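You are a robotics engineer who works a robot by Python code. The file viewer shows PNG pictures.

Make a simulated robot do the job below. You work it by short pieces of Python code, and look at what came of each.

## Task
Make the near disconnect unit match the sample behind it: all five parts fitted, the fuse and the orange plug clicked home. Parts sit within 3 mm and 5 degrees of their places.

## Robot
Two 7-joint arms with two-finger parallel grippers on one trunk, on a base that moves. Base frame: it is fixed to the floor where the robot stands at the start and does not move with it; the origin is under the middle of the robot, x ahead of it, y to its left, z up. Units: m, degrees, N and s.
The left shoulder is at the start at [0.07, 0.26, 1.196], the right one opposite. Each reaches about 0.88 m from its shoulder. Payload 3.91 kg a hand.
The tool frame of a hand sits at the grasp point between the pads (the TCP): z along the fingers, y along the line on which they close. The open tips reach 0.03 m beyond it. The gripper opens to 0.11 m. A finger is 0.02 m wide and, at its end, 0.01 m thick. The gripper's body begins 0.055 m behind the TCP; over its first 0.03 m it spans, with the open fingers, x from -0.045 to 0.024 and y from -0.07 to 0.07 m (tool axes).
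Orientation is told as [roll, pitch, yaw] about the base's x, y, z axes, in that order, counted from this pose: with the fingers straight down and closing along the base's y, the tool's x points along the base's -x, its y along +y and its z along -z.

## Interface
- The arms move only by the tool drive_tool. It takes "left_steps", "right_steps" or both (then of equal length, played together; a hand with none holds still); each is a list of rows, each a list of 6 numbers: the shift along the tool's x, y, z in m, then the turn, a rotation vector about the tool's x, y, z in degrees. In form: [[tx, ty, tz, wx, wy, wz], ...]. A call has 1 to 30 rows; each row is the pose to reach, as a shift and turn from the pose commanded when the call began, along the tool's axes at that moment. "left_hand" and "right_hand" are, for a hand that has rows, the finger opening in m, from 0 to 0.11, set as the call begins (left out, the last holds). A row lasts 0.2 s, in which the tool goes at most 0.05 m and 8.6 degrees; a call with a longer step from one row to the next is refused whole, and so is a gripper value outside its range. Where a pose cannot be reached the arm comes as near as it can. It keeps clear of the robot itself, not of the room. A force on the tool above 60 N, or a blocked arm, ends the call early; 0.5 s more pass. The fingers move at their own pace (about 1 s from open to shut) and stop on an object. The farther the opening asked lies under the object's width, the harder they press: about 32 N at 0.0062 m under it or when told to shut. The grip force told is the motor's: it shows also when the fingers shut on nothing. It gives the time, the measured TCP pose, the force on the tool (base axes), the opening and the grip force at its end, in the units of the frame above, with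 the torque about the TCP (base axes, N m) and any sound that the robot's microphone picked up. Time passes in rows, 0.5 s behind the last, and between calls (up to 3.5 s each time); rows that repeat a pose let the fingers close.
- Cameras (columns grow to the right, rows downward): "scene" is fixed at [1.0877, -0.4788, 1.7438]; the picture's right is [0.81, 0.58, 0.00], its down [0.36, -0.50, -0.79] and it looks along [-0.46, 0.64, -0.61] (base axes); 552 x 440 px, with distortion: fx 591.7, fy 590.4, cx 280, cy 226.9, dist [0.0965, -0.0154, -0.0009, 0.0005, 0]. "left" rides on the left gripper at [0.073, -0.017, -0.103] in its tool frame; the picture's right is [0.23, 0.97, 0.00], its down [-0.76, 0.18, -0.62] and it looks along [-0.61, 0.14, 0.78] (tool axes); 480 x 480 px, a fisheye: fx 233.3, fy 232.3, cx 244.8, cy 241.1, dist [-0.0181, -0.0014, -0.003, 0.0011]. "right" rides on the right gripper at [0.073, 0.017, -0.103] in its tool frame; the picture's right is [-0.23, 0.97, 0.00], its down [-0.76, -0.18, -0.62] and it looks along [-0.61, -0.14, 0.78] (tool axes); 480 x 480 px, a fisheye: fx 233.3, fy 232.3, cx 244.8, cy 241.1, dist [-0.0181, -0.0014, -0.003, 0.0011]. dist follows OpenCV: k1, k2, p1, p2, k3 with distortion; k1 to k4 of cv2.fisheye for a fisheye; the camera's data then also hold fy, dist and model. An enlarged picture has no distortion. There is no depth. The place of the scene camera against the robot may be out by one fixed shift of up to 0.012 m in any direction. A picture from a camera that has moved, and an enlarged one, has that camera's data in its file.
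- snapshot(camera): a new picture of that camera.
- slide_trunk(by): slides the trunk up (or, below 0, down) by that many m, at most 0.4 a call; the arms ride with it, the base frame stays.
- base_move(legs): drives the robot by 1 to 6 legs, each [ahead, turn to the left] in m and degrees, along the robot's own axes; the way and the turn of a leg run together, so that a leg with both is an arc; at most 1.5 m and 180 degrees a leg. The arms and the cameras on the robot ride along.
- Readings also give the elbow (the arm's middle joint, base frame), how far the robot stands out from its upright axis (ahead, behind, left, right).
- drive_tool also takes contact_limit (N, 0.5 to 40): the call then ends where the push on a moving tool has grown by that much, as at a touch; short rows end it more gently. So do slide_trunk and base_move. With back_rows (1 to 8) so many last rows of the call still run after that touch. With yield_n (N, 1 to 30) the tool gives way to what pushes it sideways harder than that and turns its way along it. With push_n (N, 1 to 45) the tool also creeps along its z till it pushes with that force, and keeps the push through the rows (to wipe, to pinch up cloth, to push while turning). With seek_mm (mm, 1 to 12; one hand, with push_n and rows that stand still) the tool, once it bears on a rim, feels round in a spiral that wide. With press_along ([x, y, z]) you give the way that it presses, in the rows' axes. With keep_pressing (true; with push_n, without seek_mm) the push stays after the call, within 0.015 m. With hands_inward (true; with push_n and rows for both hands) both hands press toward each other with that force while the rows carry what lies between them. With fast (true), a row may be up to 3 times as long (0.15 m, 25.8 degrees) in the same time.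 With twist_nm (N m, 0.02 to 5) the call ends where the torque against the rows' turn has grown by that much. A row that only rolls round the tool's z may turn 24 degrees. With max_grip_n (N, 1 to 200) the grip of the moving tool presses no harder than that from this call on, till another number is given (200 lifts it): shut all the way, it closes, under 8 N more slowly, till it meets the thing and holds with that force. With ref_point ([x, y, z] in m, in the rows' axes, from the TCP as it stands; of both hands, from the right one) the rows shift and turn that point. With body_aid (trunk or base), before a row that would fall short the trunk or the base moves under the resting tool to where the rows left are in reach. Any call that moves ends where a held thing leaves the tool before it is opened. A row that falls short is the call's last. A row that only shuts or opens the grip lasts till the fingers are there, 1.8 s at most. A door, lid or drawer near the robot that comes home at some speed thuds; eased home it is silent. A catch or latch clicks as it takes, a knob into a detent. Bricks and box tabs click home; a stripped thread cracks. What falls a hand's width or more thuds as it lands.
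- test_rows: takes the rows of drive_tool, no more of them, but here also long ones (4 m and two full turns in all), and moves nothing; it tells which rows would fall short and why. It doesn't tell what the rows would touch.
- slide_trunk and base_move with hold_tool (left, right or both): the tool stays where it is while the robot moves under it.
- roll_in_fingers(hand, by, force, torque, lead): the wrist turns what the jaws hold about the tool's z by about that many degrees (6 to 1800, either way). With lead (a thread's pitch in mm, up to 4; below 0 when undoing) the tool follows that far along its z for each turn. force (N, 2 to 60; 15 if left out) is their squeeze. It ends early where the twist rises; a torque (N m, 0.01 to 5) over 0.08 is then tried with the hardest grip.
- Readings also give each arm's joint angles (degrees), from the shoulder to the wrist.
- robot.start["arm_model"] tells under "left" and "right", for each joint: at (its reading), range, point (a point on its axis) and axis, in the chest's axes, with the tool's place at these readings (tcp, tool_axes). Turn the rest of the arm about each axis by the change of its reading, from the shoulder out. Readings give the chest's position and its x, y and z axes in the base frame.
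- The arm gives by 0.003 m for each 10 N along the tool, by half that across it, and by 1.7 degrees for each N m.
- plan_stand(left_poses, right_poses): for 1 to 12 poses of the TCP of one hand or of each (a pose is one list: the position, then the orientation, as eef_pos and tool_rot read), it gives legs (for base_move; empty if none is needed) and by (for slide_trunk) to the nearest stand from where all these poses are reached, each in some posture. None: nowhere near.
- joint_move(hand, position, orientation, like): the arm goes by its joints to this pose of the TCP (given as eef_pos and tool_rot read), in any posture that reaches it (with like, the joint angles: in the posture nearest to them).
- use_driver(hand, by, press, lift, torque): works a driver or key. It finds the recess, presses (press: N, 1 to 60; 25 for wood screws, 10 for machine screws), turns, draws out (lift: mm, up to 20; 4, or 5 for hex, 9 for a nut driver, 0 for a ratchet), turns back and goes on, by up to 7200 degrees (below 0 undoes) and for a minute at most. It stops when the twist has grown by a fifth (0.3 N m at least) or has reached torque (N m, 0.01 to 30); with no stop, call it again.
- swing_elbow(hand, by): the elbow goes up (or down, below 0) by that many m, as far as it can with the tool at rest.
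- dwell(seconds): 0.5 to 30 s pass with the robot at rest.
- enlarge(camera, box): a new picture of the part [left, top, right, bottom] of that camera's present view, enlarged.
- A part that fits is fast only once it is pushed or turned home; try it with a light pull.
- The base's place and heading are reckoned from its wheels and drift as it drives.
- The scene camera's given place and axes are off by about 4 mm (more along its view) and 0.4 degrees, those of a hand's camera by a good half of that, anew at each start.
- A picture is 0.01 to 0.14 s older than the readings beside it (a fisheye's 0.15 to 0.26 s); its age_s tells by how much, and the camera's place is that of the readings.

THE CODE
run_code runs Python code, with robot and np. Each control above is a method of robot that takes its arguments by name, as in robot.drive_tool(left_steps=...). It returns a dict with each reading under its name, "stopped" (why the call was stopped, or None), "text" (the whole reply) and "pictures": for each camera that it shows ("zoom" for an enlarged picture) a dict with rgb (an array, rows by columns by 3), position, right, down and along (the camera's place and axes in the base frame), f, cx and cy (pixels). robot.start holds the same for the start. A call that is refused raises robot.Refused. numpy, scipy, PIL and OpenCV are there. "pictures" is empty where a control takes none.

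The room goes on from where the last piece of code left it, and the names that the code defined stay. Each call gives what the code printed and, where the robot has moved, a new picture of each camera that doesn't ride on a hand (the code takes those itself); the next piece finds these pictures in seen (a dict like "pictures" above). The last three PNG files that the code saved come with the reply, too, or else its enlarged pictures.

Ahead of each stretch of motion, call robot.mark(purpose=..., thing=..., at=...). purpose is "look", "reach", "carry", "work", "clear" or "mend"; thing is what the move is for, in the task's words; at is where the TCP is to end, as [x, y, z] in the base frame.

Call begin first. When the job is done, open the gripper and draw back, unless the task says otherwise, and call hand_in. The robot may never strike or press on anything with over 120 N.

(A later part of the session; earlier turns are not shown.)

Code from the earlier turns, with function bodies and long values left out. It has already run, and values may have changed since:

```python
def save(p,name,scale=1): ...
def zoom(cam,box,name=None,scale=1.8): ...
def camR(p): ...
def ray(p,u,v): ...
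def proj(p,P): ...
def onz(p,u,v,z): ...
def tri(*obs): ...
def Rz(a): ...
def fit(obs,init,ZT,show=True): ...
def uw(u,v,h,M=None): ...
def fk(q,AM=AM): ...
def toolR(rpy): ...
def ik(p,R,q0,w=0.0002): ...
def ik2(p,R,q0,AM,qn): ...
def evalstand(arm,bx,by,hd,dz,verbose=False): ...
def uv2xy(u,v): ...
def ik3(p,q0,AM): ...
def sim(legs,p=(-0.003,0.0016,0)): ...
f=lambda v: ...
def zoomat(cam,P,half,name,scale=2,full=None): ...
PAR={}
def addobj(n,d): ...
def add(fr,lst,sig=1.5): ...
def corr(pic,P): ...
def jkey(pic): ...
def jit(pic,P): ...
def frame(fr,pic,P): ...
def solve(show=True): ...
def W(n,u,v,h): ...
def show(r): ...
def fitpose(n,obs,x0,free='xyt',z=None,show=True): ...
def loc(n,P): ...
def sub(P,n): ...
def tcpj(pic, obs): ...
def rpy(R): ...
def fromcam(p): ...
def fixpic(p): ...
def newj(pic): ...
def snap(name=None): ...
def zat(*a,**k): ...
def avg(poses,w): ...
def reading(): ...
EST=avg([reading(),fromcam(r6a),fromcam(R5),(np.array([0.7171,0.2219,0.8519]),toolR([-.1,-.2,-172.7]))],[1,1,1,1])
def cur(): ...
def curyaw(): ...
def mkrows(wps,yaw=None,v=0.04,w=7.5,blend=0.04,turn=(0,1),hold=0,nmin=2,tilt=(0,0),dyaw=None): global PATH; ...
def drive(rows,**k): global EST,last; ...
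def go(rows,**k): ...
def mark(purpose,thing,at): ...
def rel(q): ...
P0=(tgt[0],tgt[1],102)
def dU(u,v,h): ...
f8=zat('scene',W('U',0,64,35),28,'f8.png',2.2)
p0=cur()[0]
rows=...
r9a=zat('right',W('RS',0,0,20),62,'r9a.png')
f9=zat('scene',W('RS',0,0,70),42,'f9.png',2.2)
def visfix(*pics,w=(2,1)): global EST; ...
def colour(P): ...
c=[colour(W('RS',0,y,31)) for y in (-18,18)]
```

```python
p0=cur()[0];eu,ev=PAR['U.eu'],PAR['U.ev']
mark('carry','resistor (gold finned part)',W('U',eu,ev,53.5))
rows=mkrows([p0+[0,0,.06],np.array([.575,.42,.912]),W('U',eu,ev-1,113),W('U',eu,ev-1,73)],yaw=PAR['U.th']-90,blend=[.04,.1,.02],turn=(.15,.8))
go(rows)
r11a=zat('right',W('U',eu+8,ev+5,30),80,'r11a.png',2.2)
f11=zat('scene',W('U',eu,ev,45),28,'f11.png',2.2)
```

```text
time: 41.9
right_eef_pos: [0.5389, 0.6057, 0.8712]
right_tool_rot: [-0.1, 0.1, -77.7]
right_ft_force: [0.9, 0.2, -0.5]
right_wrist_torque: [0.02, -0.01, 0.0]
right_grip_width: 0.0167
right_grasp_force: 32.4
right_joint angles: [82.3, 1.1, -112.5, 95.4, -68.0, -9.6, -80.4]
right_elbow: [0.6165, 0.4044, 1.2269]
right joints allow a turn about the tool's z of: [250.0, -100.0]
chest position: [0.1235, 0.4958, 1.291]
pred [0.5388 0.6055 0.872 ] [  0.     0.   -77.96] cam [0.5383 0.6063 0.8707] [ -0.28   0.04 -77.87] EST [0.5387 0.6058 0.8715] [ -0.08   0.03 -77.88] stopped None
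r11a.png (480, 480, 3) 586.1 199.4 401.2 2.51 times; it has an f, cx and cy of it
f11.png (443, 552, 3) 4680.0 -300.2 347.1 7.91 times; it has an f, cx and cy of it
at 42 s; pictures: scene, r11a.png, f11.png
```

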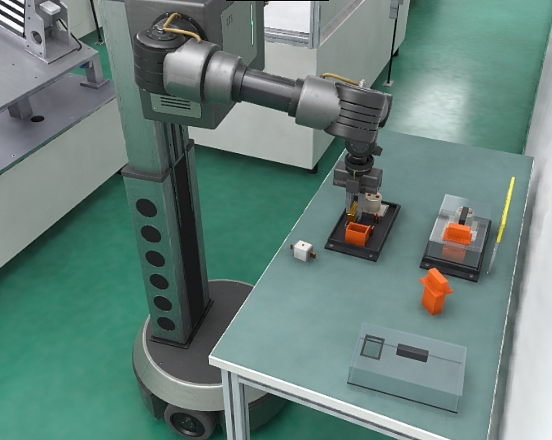

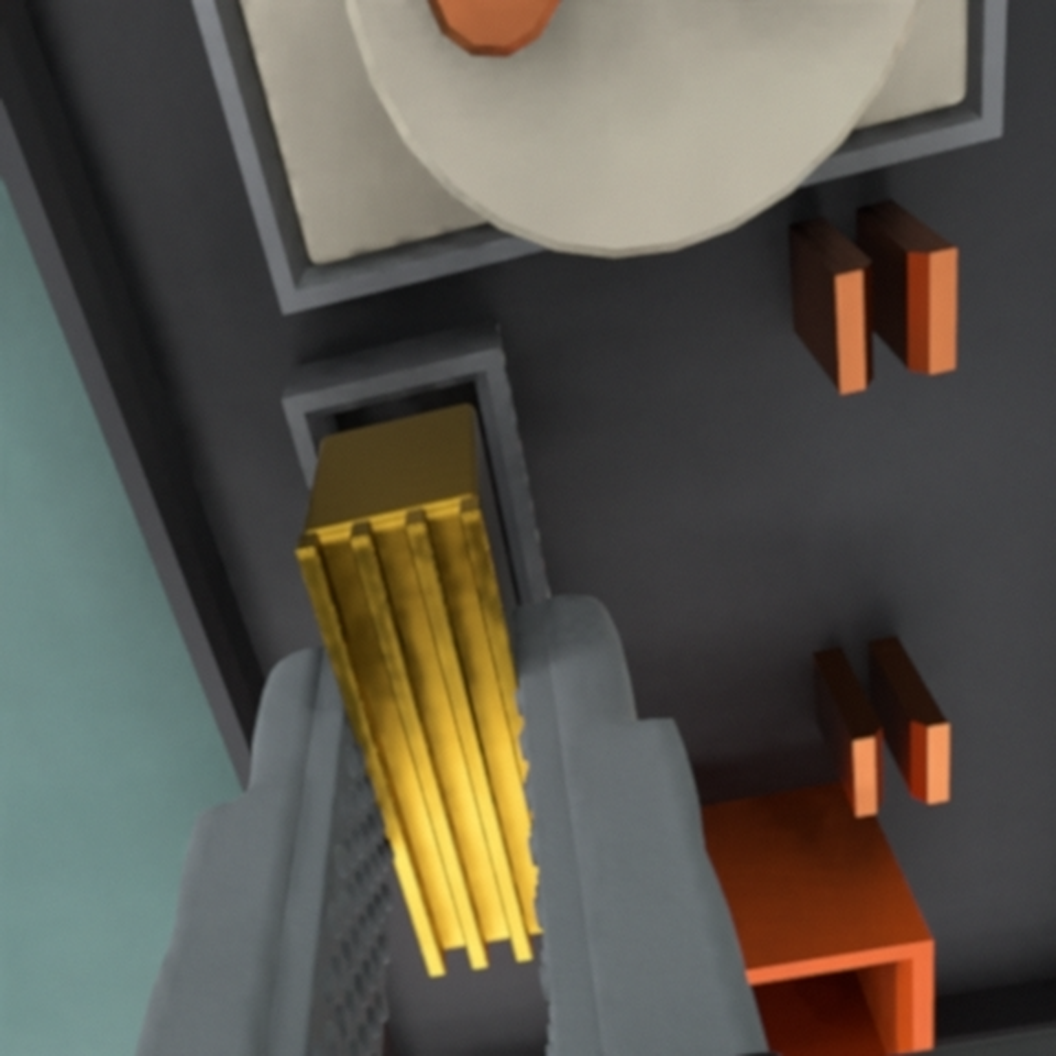

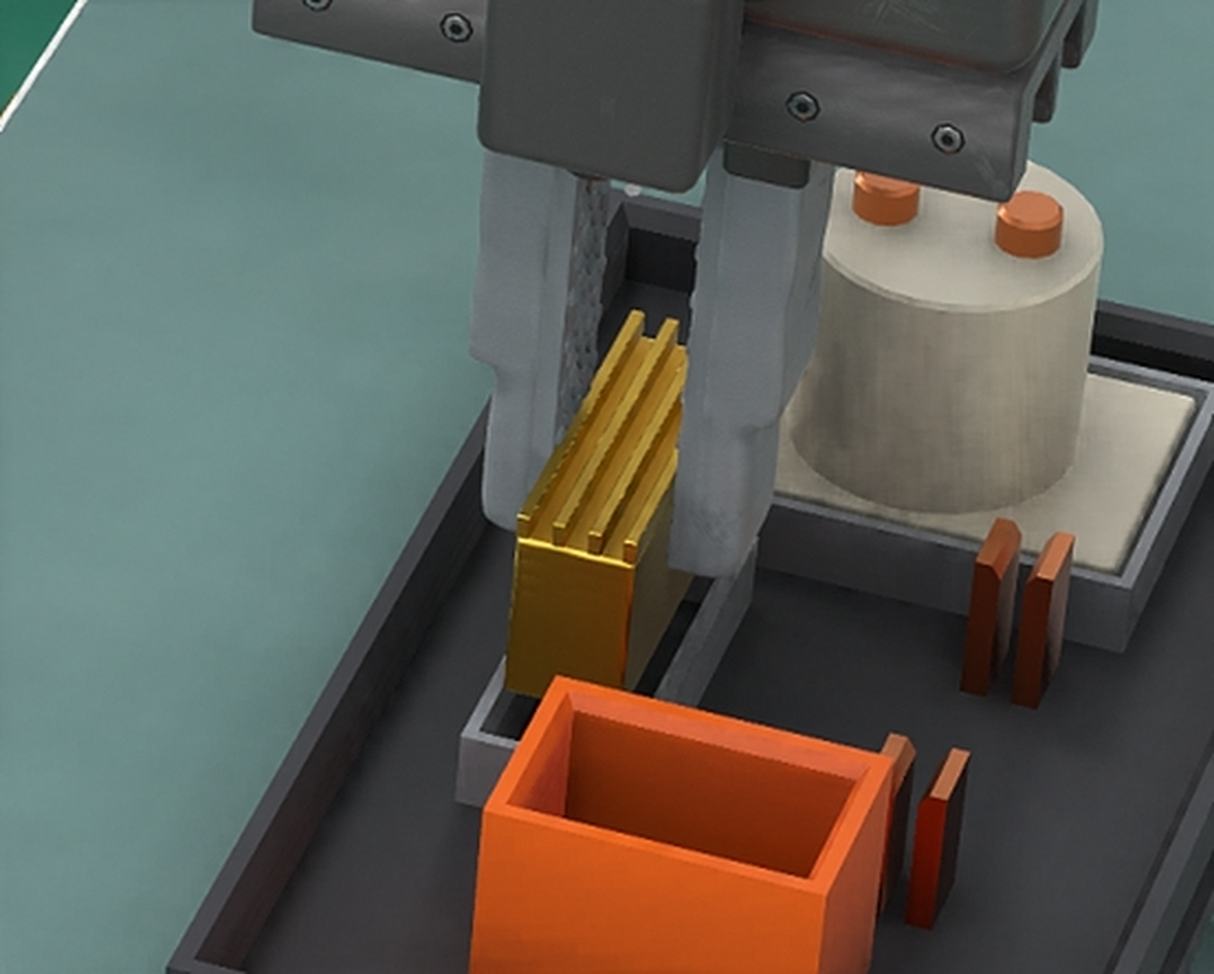

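```python
newj(r11a);newj(f11)
add('U',[(r11a,'cu-ca,cv-cb,ch',(283,316)),(r11a,'cu+ca,cv-cb,ch',(1003,135)),(r11a,'eu-ea,ev+eb,ch',(282,399)),(r11a,'eu+ea,ev+eb,ch',(503,346)),(r11a,'su+sa,sv+sb,sh',(933,939)),
(r11a,'fu-fa,fv+fo,fh',(834,274)),(r11a,'fu-fa,fv+fi,fh',(840,395)),(r11a,'fu+fa,fv+fo,fh',(957,247)),(r11a,'fu+fa,fv+fi,fh',(955,371)),
(r11a,'fu-fa,fv-fi,fh',(852,739)),(r11a,'fu-fa,fv-fo,fh',(856,817)),(r11a,'fu+fa,fv-fi,fh',(949,723)),(r11a,'fu+fa,fv-fo,fh',(948,801))],1.5)
add('T',[(f11,'-bx,-b2,bz',(455,27)),(f11,'-bx,b2,bz',(802,105)),(f11,'-bx,b1,bz',(948,138))],1.2)
solve(False);print(sub(PAR,'U'))
o1=[(r11a,'-a,b,h',(297,550)),(r11a,'a,b,h',(481,509)),(r11a,'-a,-b,h',(429,978)),(r11a,'a,b,0',(473,402)),(r11a,'-a,b,0',(321,437))]
o2=[(f11,'-a,b,h',(632,310)),(f11,'-a,-b,h',(518,515)),(f11,'a,-b,h',(638,544)),(f11,'-a,-b,0',(504,691))]
P0=(.539,.606,12)
rel(fitpose('RS',o1,P0,'xyzt'));rel(fitpose('RS',o1+o2,P0,'xyztab'));q=fitpose('RS',o1+o2,P0,'xyzt');l=rel(q)
print('tcp in unit',loc('U',EST[0]),[loc('U',frame('T',p,PAR)[0]) for p in (r11a,f11)])
```

```text
{'x': 565.9134976443485, 'y': 617.0846210082211, 'th': 12.054659629445043, 'ru': 63.6391361385926, 'rv': 105.63234335175915, 'rh': 20.3869998570527, 'ph': 7.535177167268159, 'pu': 65.79618893528405, 'pv': 121.89692148470765, 'cu': -0.0844868854174154, 'cv': 64.15878916349999, 'ca': 39.07942413378667, 'cb': 27.939257807947, 'ch': 19.503614023449106, 'eu': -29.04074107879938, 'ev': -4.889778360498328, 'ea': 13.153605578558086, 'eb': 32.1256242543542, 'su': 0.005726171610790253, 'sv': -68.1733697613233, 'sa': 24.94462557450366, 'sb': 17.117338238111635, 'sh': 45.54923671284639, 'fu': 24.91571307205966, 'fv': -4.8581728304457075, 'fa': 6.010477441489319, 'fg': 1.9308604135278533, 'fi': 22.4207609489786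, 'fo': 34.74560359596035, 'fh': 31.558444567065855, 'bu': 50.019604525060785, 'bv': 114.23857727345761, 'bh': 9.841222987602782}
RS {'x': 538.44, 'y': 607.5, 'z': 825.66, 't': 11.77, 'a': 0, 'b': 0} res [-1.  2. -1.  3.  0. -1.  2. -2.  0. -2.]
  in unit [-28.87  -3.64  26.5 ] angle -0.28
RS {'x': 538.53, 'y': 606.94, 'z': 824.79, 't': 12.14, 'a': -0.5, 'b': 0.14} res [ 0.  1. -1.  1.  3. -3.  1. -0.  1.  0. -0.  1. -0. -1. -1. -1. -2. -2.]
  in unit [-28.9   -4.2   25.62] angle 0.09
RS {'x': 538.58, 'y': 607.2, 'z': 824.88, 't': 12.12, 'a': 0, 'b': 0} res [-0.  2. -1.  2.  3. -4.  1. -2.  1. -1. -0. -1. -1.  0. -2. -0. -1. -1.]
  in unit [-28.8   -3.96  25.71] angle 0.07
tcp in unit [-28.9649  -5.4008  72.3771] [array([-28.7822,  -4.0749,  71.2788]), array([-28.2943,  -5.529 ,  71.9617])]
at 42 s; pictures: none, as the robot has not moved
```

```python
p0=cur()[0]
rows=mkrows([p0+dU(-.5,-.7,-4),p0+dU(-.5,-.7,-20.3)],v=0.0035,blend=.001,tilt=None)
go(rows,contact_limit=4)
f12=zat('scene',W('U',eu,ev,35),28,'f12.png',2.2)
```

```text
time: 43.5
right_eef_pos: [0.5391, 0.606, 0.8639]
right_tool_rot: [0.0, 0.1, -77.8]
right_ft_force: [1.7, 0.7, 0.0]
right_wrist_torque: [0.08, -0.09, -0.05]
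right_grip_width: 0.0167
right_grasp_force: 32.2
right_joint angles: [81.4, 1.0, -113.0, 94.9, -67.5, -10.5, -80.7]
right_elbow: [0.618, 0.4046, 1.2221]
right joints allow a turn about the tool's z of: [250.0, -100.0]
chest position: [0.1235, 0.4957, 1.291]
stopped in row 6 (right hand): the force on the tool changed by as much as was asked; the commanded pose now lies on the row's line, as far along as the tool got
pred [0.5384 0.605  0.8512] [ -0.08   0.03 -77.88] cam [0.5382 0.6043 0.8624] [ -0.07   0.13 -77.82] EST [0.5387 0.6051 0.8631] [ -0.04   0.11 -77.81] stopped stopped in row 6 (right hand): the force on the tool changed by as much as was asked; the commanded pose now lies on the row's line, as far along as the tool got
f12.png (443, 552, 3) 4680.0 -300.2 323.4 7.91 times; it has an f, cx and cy of it
at 44 s; pictures: scene, f12.png
```

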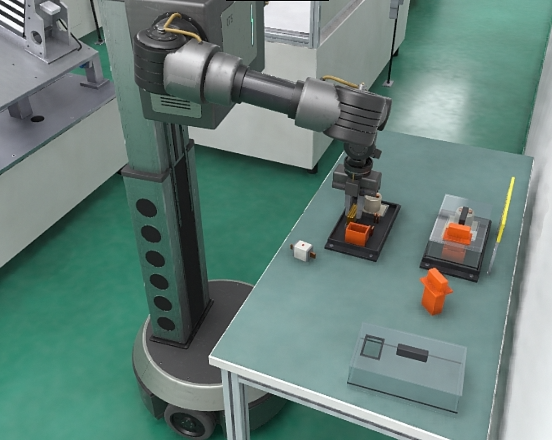

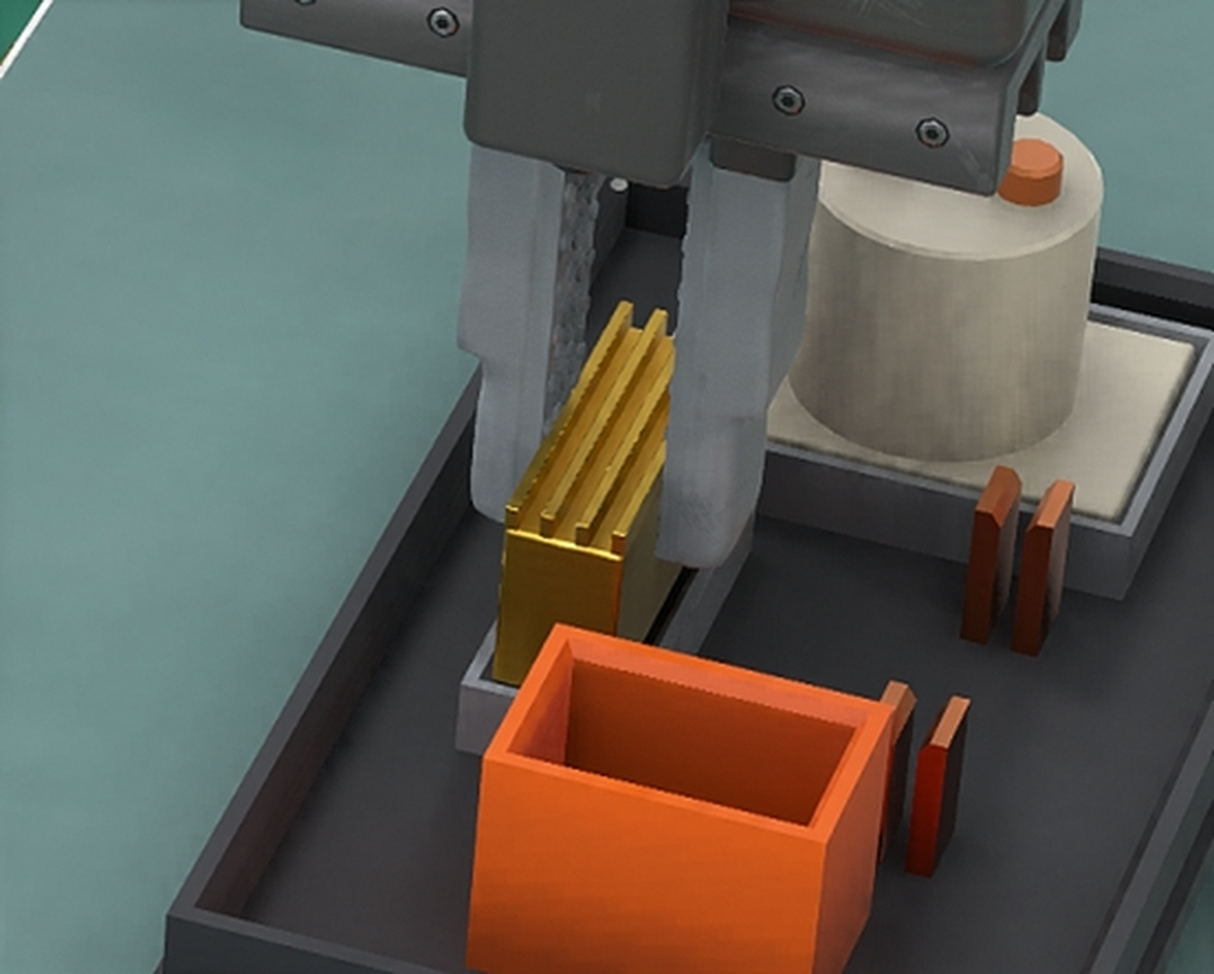

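```python
o2=[(f12,'-a,b,h',(622,301)),(f12,'-a,-b,h',(506,507)),(f12,'a,-b,h',(626,536)),(f12,'-a,-b,0',(493,681))]
rel(fitpose('RS',o2,P0,'xyt',z=W('U',0,0,17.3)[2]));rel(fitpose('RS',o2,P0,'xyt',z=W('U',0,0,18)[2]))
r12a=zat('right',W('U',eu+8,ev+5,25),80,'r12a.png',2.2)
```

```text
RS {'x': 537.57, 'y': 607.18, 'z': np.float64(816.47), 't': 12.03, 'a': 0, 'b': 0} res [-0. -0.  1.  1. -1. -0. -0. -0.]
  in unit [-29.79  -3.77  17.3 ] angle -0.02
RS {'x': 538.0, 'y': 606.33, 'z': np.float64(817.17), 't': 12.03, 'a': 0, 'b': 0} res [-0. -0.  1.  1. -1. -0. -0. -0.]
  in unit [-29.55  -4.69  18.  ] angle -0.02
r12a.png (480, 480, 3) 586.1 199.4 401.2 2.51 times; it has an f, cx and cy of it
at 44 s; pictures: r12a.png
```

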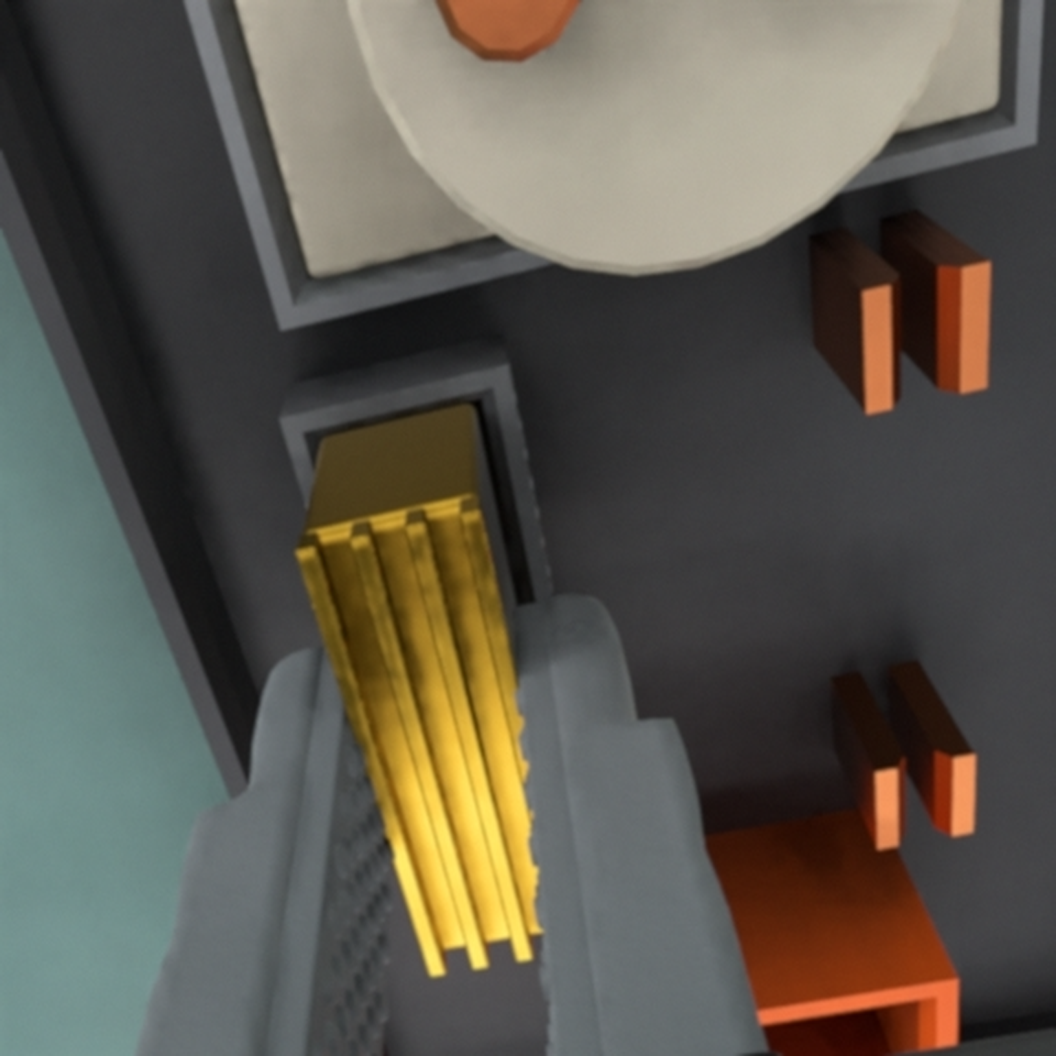

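```python
p0=cur()[0]
rows=mkrows([p0+dU(1.0,-.2,-1.5),p0+dU(1.0,-.2,-12.5)],v=0.0035,blend=.001,tilt=None)
go(rows,contact_limit=6)
f13=zat('scene',W('U',eu,ev,35),28,'f13.png',2.2)
```

```text
time: 45.4
right_eef_pos: [0.54, 0.6061, 0.8529]
right_tool_rot: [0.0, 0.2, -77.8]
right_ft_force: [-0.2, -0.1, 1.2]
right_wrist_torque: [0.01, -0.01, 0.0]
right_grip_width: 0.0167
right_grasp_force: 32.0
right_joint angles: [80.4, 0.8, -113.6, 93.6, -66.6, -11.1, -81.9]
right_elbow: [0.614, 0.4054, 1.2137]
right joints allow a turn about the tool's z of: [260.0, -100.0]
chest position: [0.1233, 0.4956, 1.2909]
stopped in row 5 (right hand): the force on the tool changed by as much as was asked; the commanded pose now lies on the row's line, as far along as the tool got
pred [0.5397 0.6051 0.8506] [ -0.04   0.11 -77.81] cam [0.5389 0.6038 0.8532] [  0.01   0.25 -77.88] EST [0.5395 0.6049 0.853 ] [  0.01   0.22 -77.84] stopped stopped in row 5 (right hand): the force on the tool changed by as much as was asked; the commanded pose now lies on the row's line, as far along as the tool got
f13.png (443, 552, 3) 4680.0 -300.2 323.4 7.91 times; it has an f, cx and cy of it
at 45 s; pictures: scene, f13.png
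```

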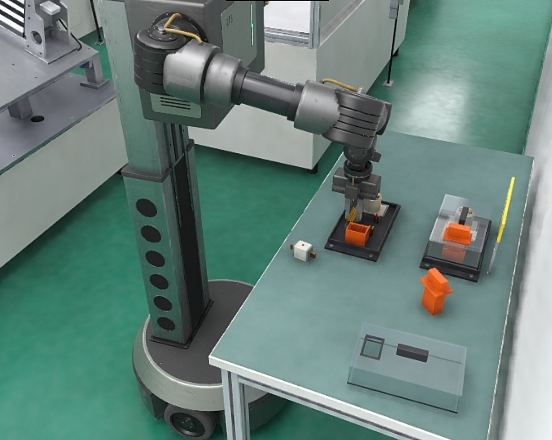

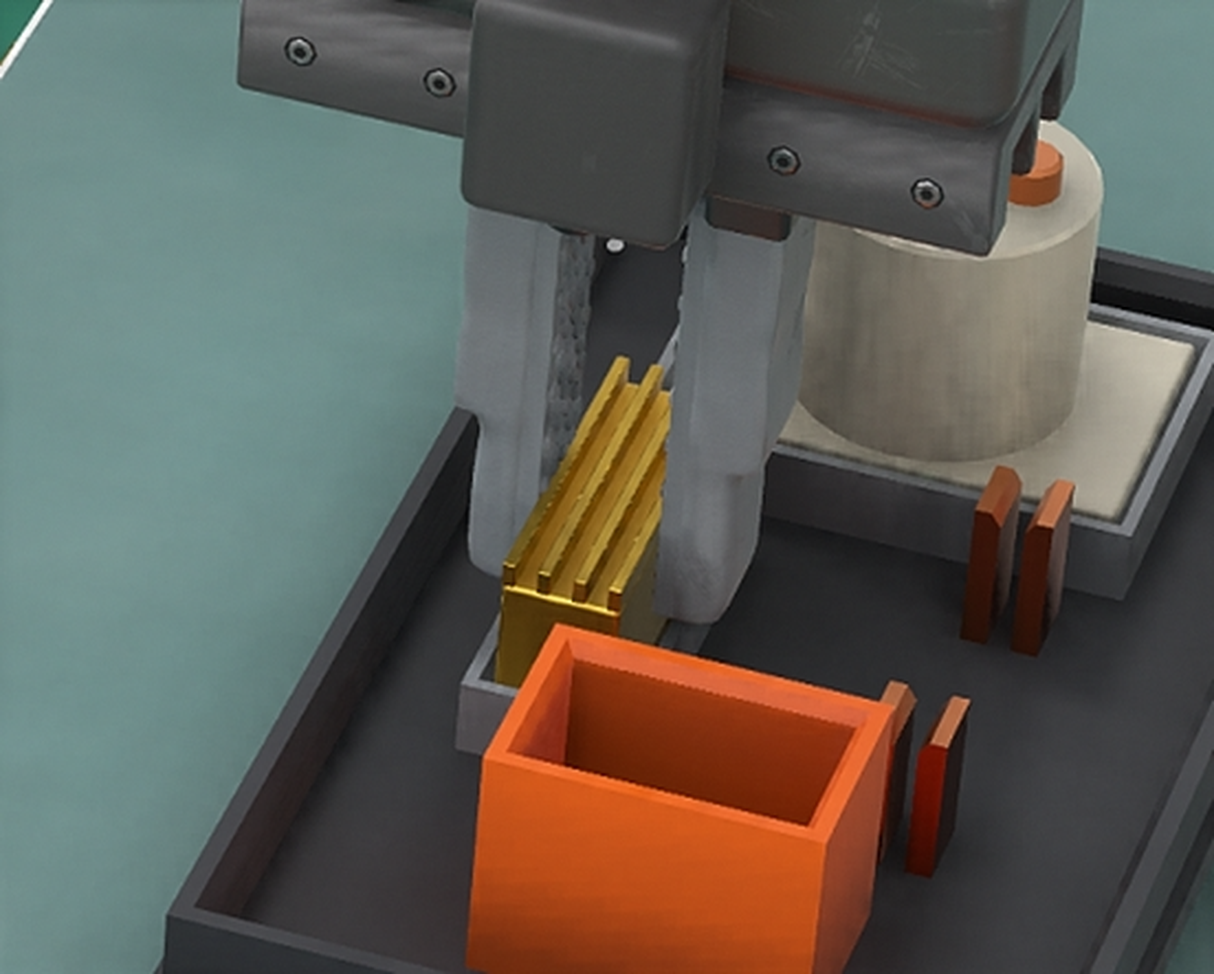

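```python
rel(fitpose('RS',[(f13,'-a,b,h',(617,356)),(f13,'-a,-b,h',(503,565)),(f13,'a,-b,h',(622,594))],P0,'xyt',z=W('U',0,0,7.5)[2]))
p0=cur()[0]
def plan(y):
    p0=cur()[0]
    return mkrows([p0+[0,0,.05],W('FU',0,0,103),W('FU',0,0,82)],yaw=y,blend=[.015,.02],turn=(.22,1),w=8)
print(robot.test_rows(right_steps=plan(PAR['FU.th'])+[mkrows([W('FU',0,0,42)],yaw=PAR['FU.th'])[-1]])['text'])
mark('clear','resistor (gold finned part)',p0+[0,0,.05])
drive([[0]*6],right_hand=0.03)
mark('reach','fuse',W('FU',0,0,42))
rows=plan(PAR['FU.th']);print(np.c_[[loc('U',p[:3]) for p in PATH],PATH[:,3]].round(0))
go(rows,right_hand=0.048)
r14a=zat('right',W('FU',0,0,22),66,'r14a.png')
f14=zat('scene',W('FU',0,0,65),36,'f14.png',2.2)
```

```text
RS {'x': 537.98, 'y': 606.6, 'z': np.float64(806.67), 't': 12.24, 'a': 0, 'b': 0} res [-0.  1.  1. -0. -0. -1.]
  in unit [-29.51  -4.42   7.5 ] angle 0.18
every row is in reach
time: 46.0
right_eef_pos: [0.5401, 0.6065, 0.8527]
right_tool_rot: [-0.5, 0.0, -77.8]
right_ft_force: [-0.7, 0.6, -0.3]
right_mean force: [0.27, -0.1, 0.24]
right_wrist_torque: [0.05, 0.0, 0.0]
right_grip_width: 0.03
right_grasp_force: 0.1
right_joint angles: [80.4, 0.7, -113.6, 93.1, -66.7, -10.4, -82.2]
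right_elbow: [0.6137, 0.4071, 1.213]
right joints allow a turn about the tool's z of: [260.0, -100.0]
chest position: [0.1235, 0.4958, 1.2909]
pred [0.5395 0.6049 0.853 ] [  0.01   0.22 -77.84] cam [0.5385 0.6053 0.8517] [ -0.47   0.04 -77.75] EST [0.5394 0.6054 0.8527] [ -0.21   0.13 -77.81] stopped None
[[ -28.   -6.   53.  -78.]
 [ -28.   -6.   56.  -78.]
 [ -28.   -6.   63.  -78.]
 [ -28.   -6.   76.  -78.]
 [ -29.   -6.   93.  -77.]
 [ -35.  -20.  103.  -73.]
 [ -43.  -38.  103.  -66.]
 [ -51.  -56.  103.  -59.]
 [ -60.  -74.  103.  -51.]
 [ -68.  -92.  103.  -43.]
 [ -76. -110.  103.  -36.]
 [ -85. -128.  103.  -28.]
 [ -93. -146.  103.  -21.]
 [-100. -162.  101.  -13.]
 [-104. -169.   92.   -6.]
 [-104. -170.   84.    1.]
 [-104. -170.   82.    3.]]
time: 49.4
right_eef_pos: [0.4984, 0.4299, 0.8817]
right_tool_rot: [0.1, -0.1, 2.5]
right_ft_force: [-0.1, -0.1, 0.1]
right_wrist_torque: [-0.02, -0.03, -0.02]
right_grip_width: 0.048
right_grasp_force: 0.1
right_joint angles: [84.7, 21.6, -121.1, 129.0, -66.3, -24.2, -151.0]
right_elbow: [0.643, 0.2717, 1.2418]
right joints allow a turn about the tool's z of: [320.0, -20.0]
chest position: [0.1235, 0.4956, 1.291]
pred [0.4996 0.4291 0.8812] [0.   0.   2.52] cam [0.4989 0.4285 0.8812] [-0.03 -0.03  2.49] EST [0.4992 0.4292 0.8813] [ 0.02 -0.03  2.51] stopped None
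r14a.png (480, 480, 3) 744.8 231.3 433.1 3.19 times; it has an f, cx and cy of it
f14.png (443, 552, 3) 3636.5 134.8 171.4 6.15 times; it has an f, cx and cy of it
at 49 s; pictures: scene, r14a.png, f14.png
```

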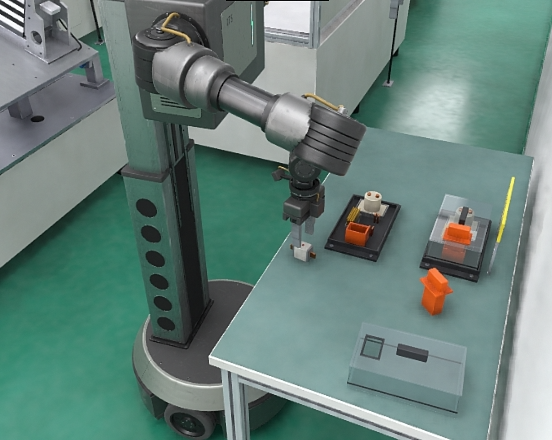

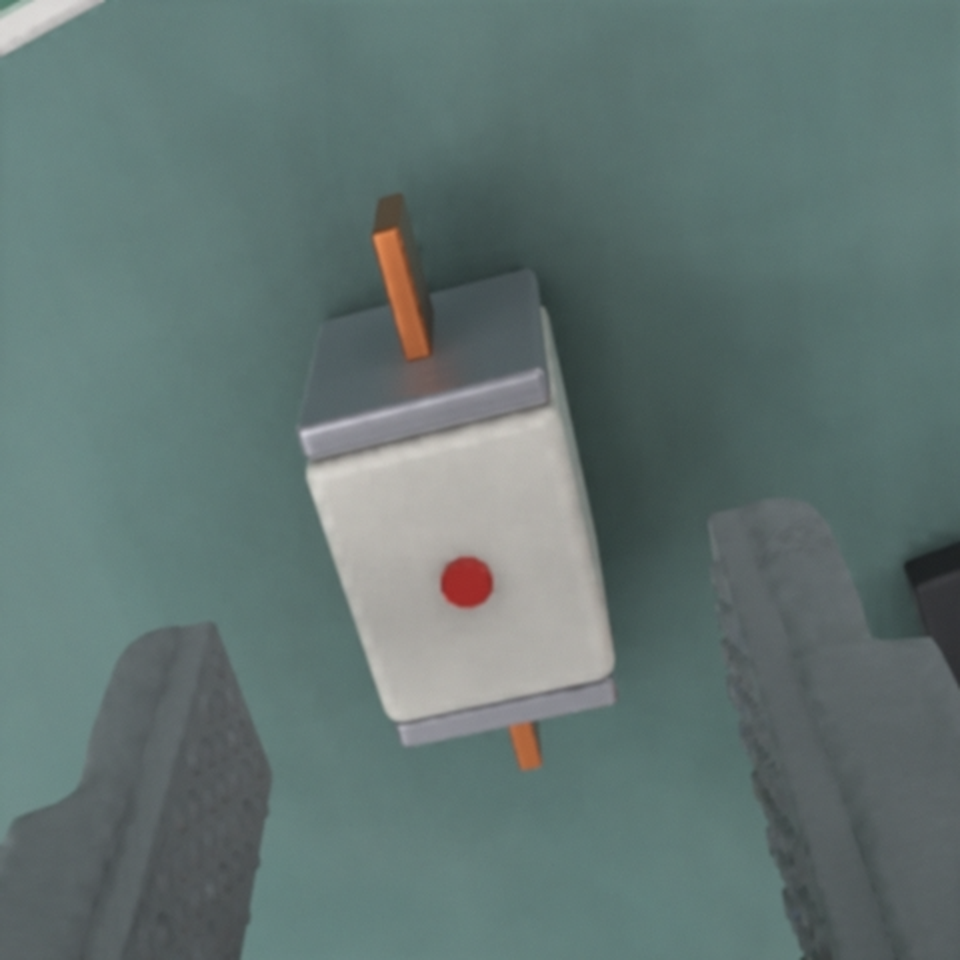

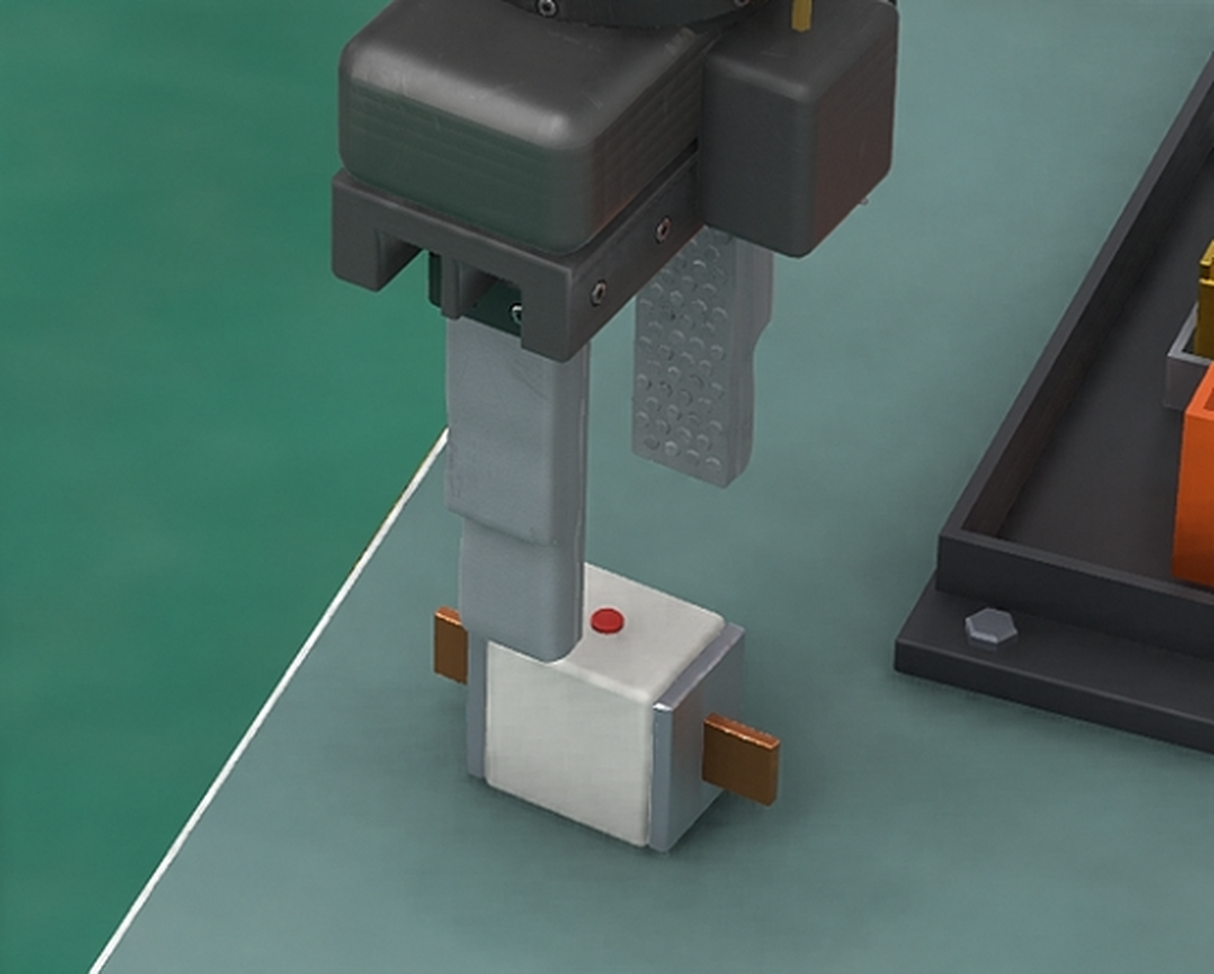

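```python
newj(r14a);newj(f14)
add('FU',[(r14a,'0,0,hd',(467,583)),(r14a,'-a,-b,h',(297,430)),(r14a,'-a,b,h',(544,370)),(r14a,'a,b,h',(617,705)),(r14a,'a,-b,h',(404,748)),(r14a,'-L,-t,h2',(373,234)),(r14a,'-L,t,h2',(398,228)),(r14a,'L,-t,h2',(521,771)),(r14a,'L,t,h2',(542,767)),(r14a,'-L,-t,h1',(379,199)),(r14a,'-L,t,h1',(403,193)),(r14a,'-a,b,0',(533,266)),(r14a,'-a,-b,0',(322,322))],1.7)
add('T',[(f14,'-bx,-b1,bz',(598,291)),(f14,'-bx,-b2,bz',(662,229))],1.2);add('T',[(f14,'a,w+g,L',(632,456)),(f14,'-a,w+g,L',(724,489))],2.5)
solve(False);print(sub(PAR,'FU'))
visfix(r14a,f14)
go(mkrows([W('FU',0,0,41)],yaw=PAR['FU.th'],v=0.015))
c=colour(W('FU',0,0,36.3));print(c)
if c[0]>c[2]+25: drive([[0]*6],right_hand=0.0)
r15a=zat('right',W('FU',0,0,22),70,'r15a.png')
```

```text
{'x': 499.62463247368436, 'y': 428.8982758011829, 'th': 2.8894069717618756, 'a': 20.699085721206384, 'b': 13.241664522171956, 'h': 34.09963204223401, 'L': 34.91116009667744, 't': 1.3873551433572808, 'h1': 9.577132461339014, 'h2': 23.112300426894684, 'hd': 36.19760727019987}
vis [0.4988 0.43   0.882 ] [ 0.03 -0.06  2.18]
vis [0.4982 0.4297 0.8817] [-0.02 -0.22  2.45]
EST [0.4987 0.4297 0.8817] [ 0.01 -0.09  2.33]
time: 50.6
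right_eef_pos: [0.5007, 0.4297, 0.8411]
right_tool_rot: [-0.1, 0.1, 2.9]
right_ft_force: [-0.2, -0.2, 0.2]
right_wrist_torque: [0.03, 0.01, 0.02]
right_grip_width: 0.048
right_grasp_force: 0.1
right_joint angles: [79.2, 21.9, -122.2, 122.9, -63.7, -27.6, -157.7]
right_elbow: [0.6399, 0.2651, 1.2075]
right joints allow a turn about the tool's z of: [330.0, -10.0]
chest position: [0.1235, 0.4955, 1.291]
pred [0.4996 0.4289 0.8402] [0.   0.   2.89] cam [0.5003 0.429  0.841 ] [-0.18 -0.04  2.83] EST [0.5    0.4291 0.8406] [-0.06  0.01  2.88] stopped None
[142.4694  80.1224  76.9388]
time: 51.6
right_eef_pos: [0.5011, 0.4295, 0.8411]
right_tool_rot: [-0.2, 0.1, 2.9]
right_ft_force: [0.6, -0.5, 0.7]
right_mean force: [-0.02, -0.55, 0.14]
right_wrist_torque: [0.02, 0.03, 0.0]
right_grip_width: 0.0272
right_grasp_force: 32.0
right_joint angles: [79.2, 22.0, -122.2, 122.8, -63.6, -27.5, -157.9]
right_elbow: [0.6413, 0.2635, 1.2066]
right joints allow a turn about the tool's z of: [330.0, -10.0]
chest position: [0.1235, 0.4955, 1.291]
pred [0.5    0.4291 0.8406] [-0.06  0.01  2.88] cam [0.5008 0.4288 0.841 ] [-0.21 -0.02  2.85] EST [0.5004 0.4291 0.8408] [-0.13  0.03  2.88] stopped None
r15a.png (480, 480, 3) 723.6 231.8 337.4 3.10 times; it has an f, cx and cy of it
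at 52 s; pictures: scene, r15a.png
```

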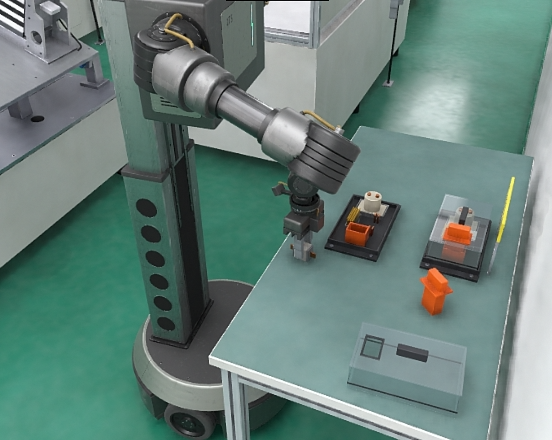

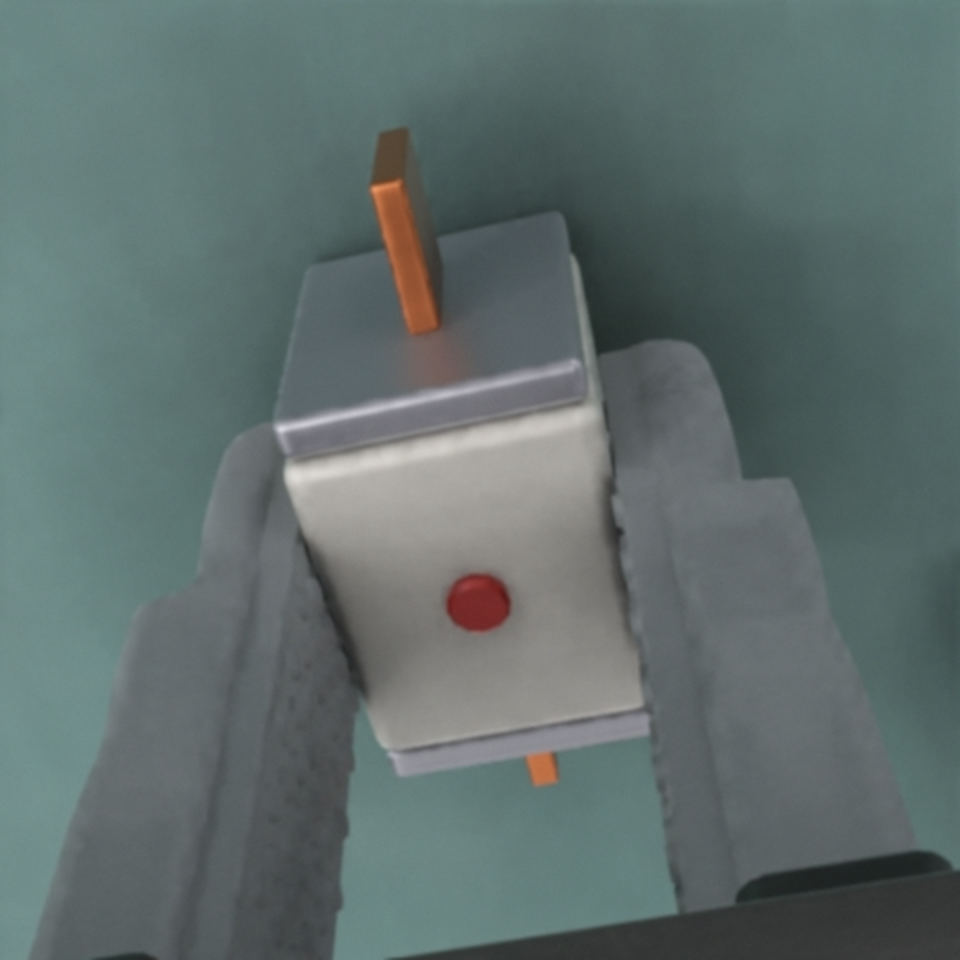

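```python
p0=cur()[0];fu,fv=PAR['U.fu'],PAR['U.fv']
mark('carry','fuse',W('U',fu,fv,49))
rows=mkrows([p0+[0,0,.068],W('U',fu,fv-1,109),W('U',fu,fv-1,78)],yaw=PAR['U.th']-90,blend=[.05,.018],turn=(.1,.88),w=8)
go(rows)
r16a=zat('right',W('U',fu-6,fv+5,40),85,'r16a.png',2.2)
f16=zat('scene',W('U',fu,fv,50),28,'f16.png',2.2)
```

```text
time: 55.1
right_eef_pos: [0.5896, 0.6169, 0.8776]
right_tool_rot: [0.1, -0.2, -77.6]
right_ft_force: [-0.2, -0.2, -1.2]
right_wrist_torque: [0.03, 0.02, 0.01]
right_grip_width: 0.0272
right_grasp_force: 31.7
right_joint angles: [82.6, 1.5, -110.5, 85.3, -69.0, -5.8, -90.4]
right_elbow: [0.62, 0.399, 1.2314]
right joints allow a turn about the tool's z of: [270.0, -100.0]
chest position: [0.1235, 0.4957, 1.2914]
pred [0.5914 0.6164 0.8772] [  0.     0.   -77.92] cam [0.5888 0.616  0.8747] [ -0.02  -0.2  -77.71] EST [0.5904 0.6164 0.8768] [  0.02  -0.09 -77.8 ] stopped None
r16a.png (480, 480, 3) 551.9 255.1 372.0 2.37 times; it has an f, cx and cy of it
f16.png (443, 552, 3) 4680.0 -465.1 323.4 7.91 times; it has an f, cx and cy of it
at 55 s; pictures: scene, r16a.png, f16.png
```

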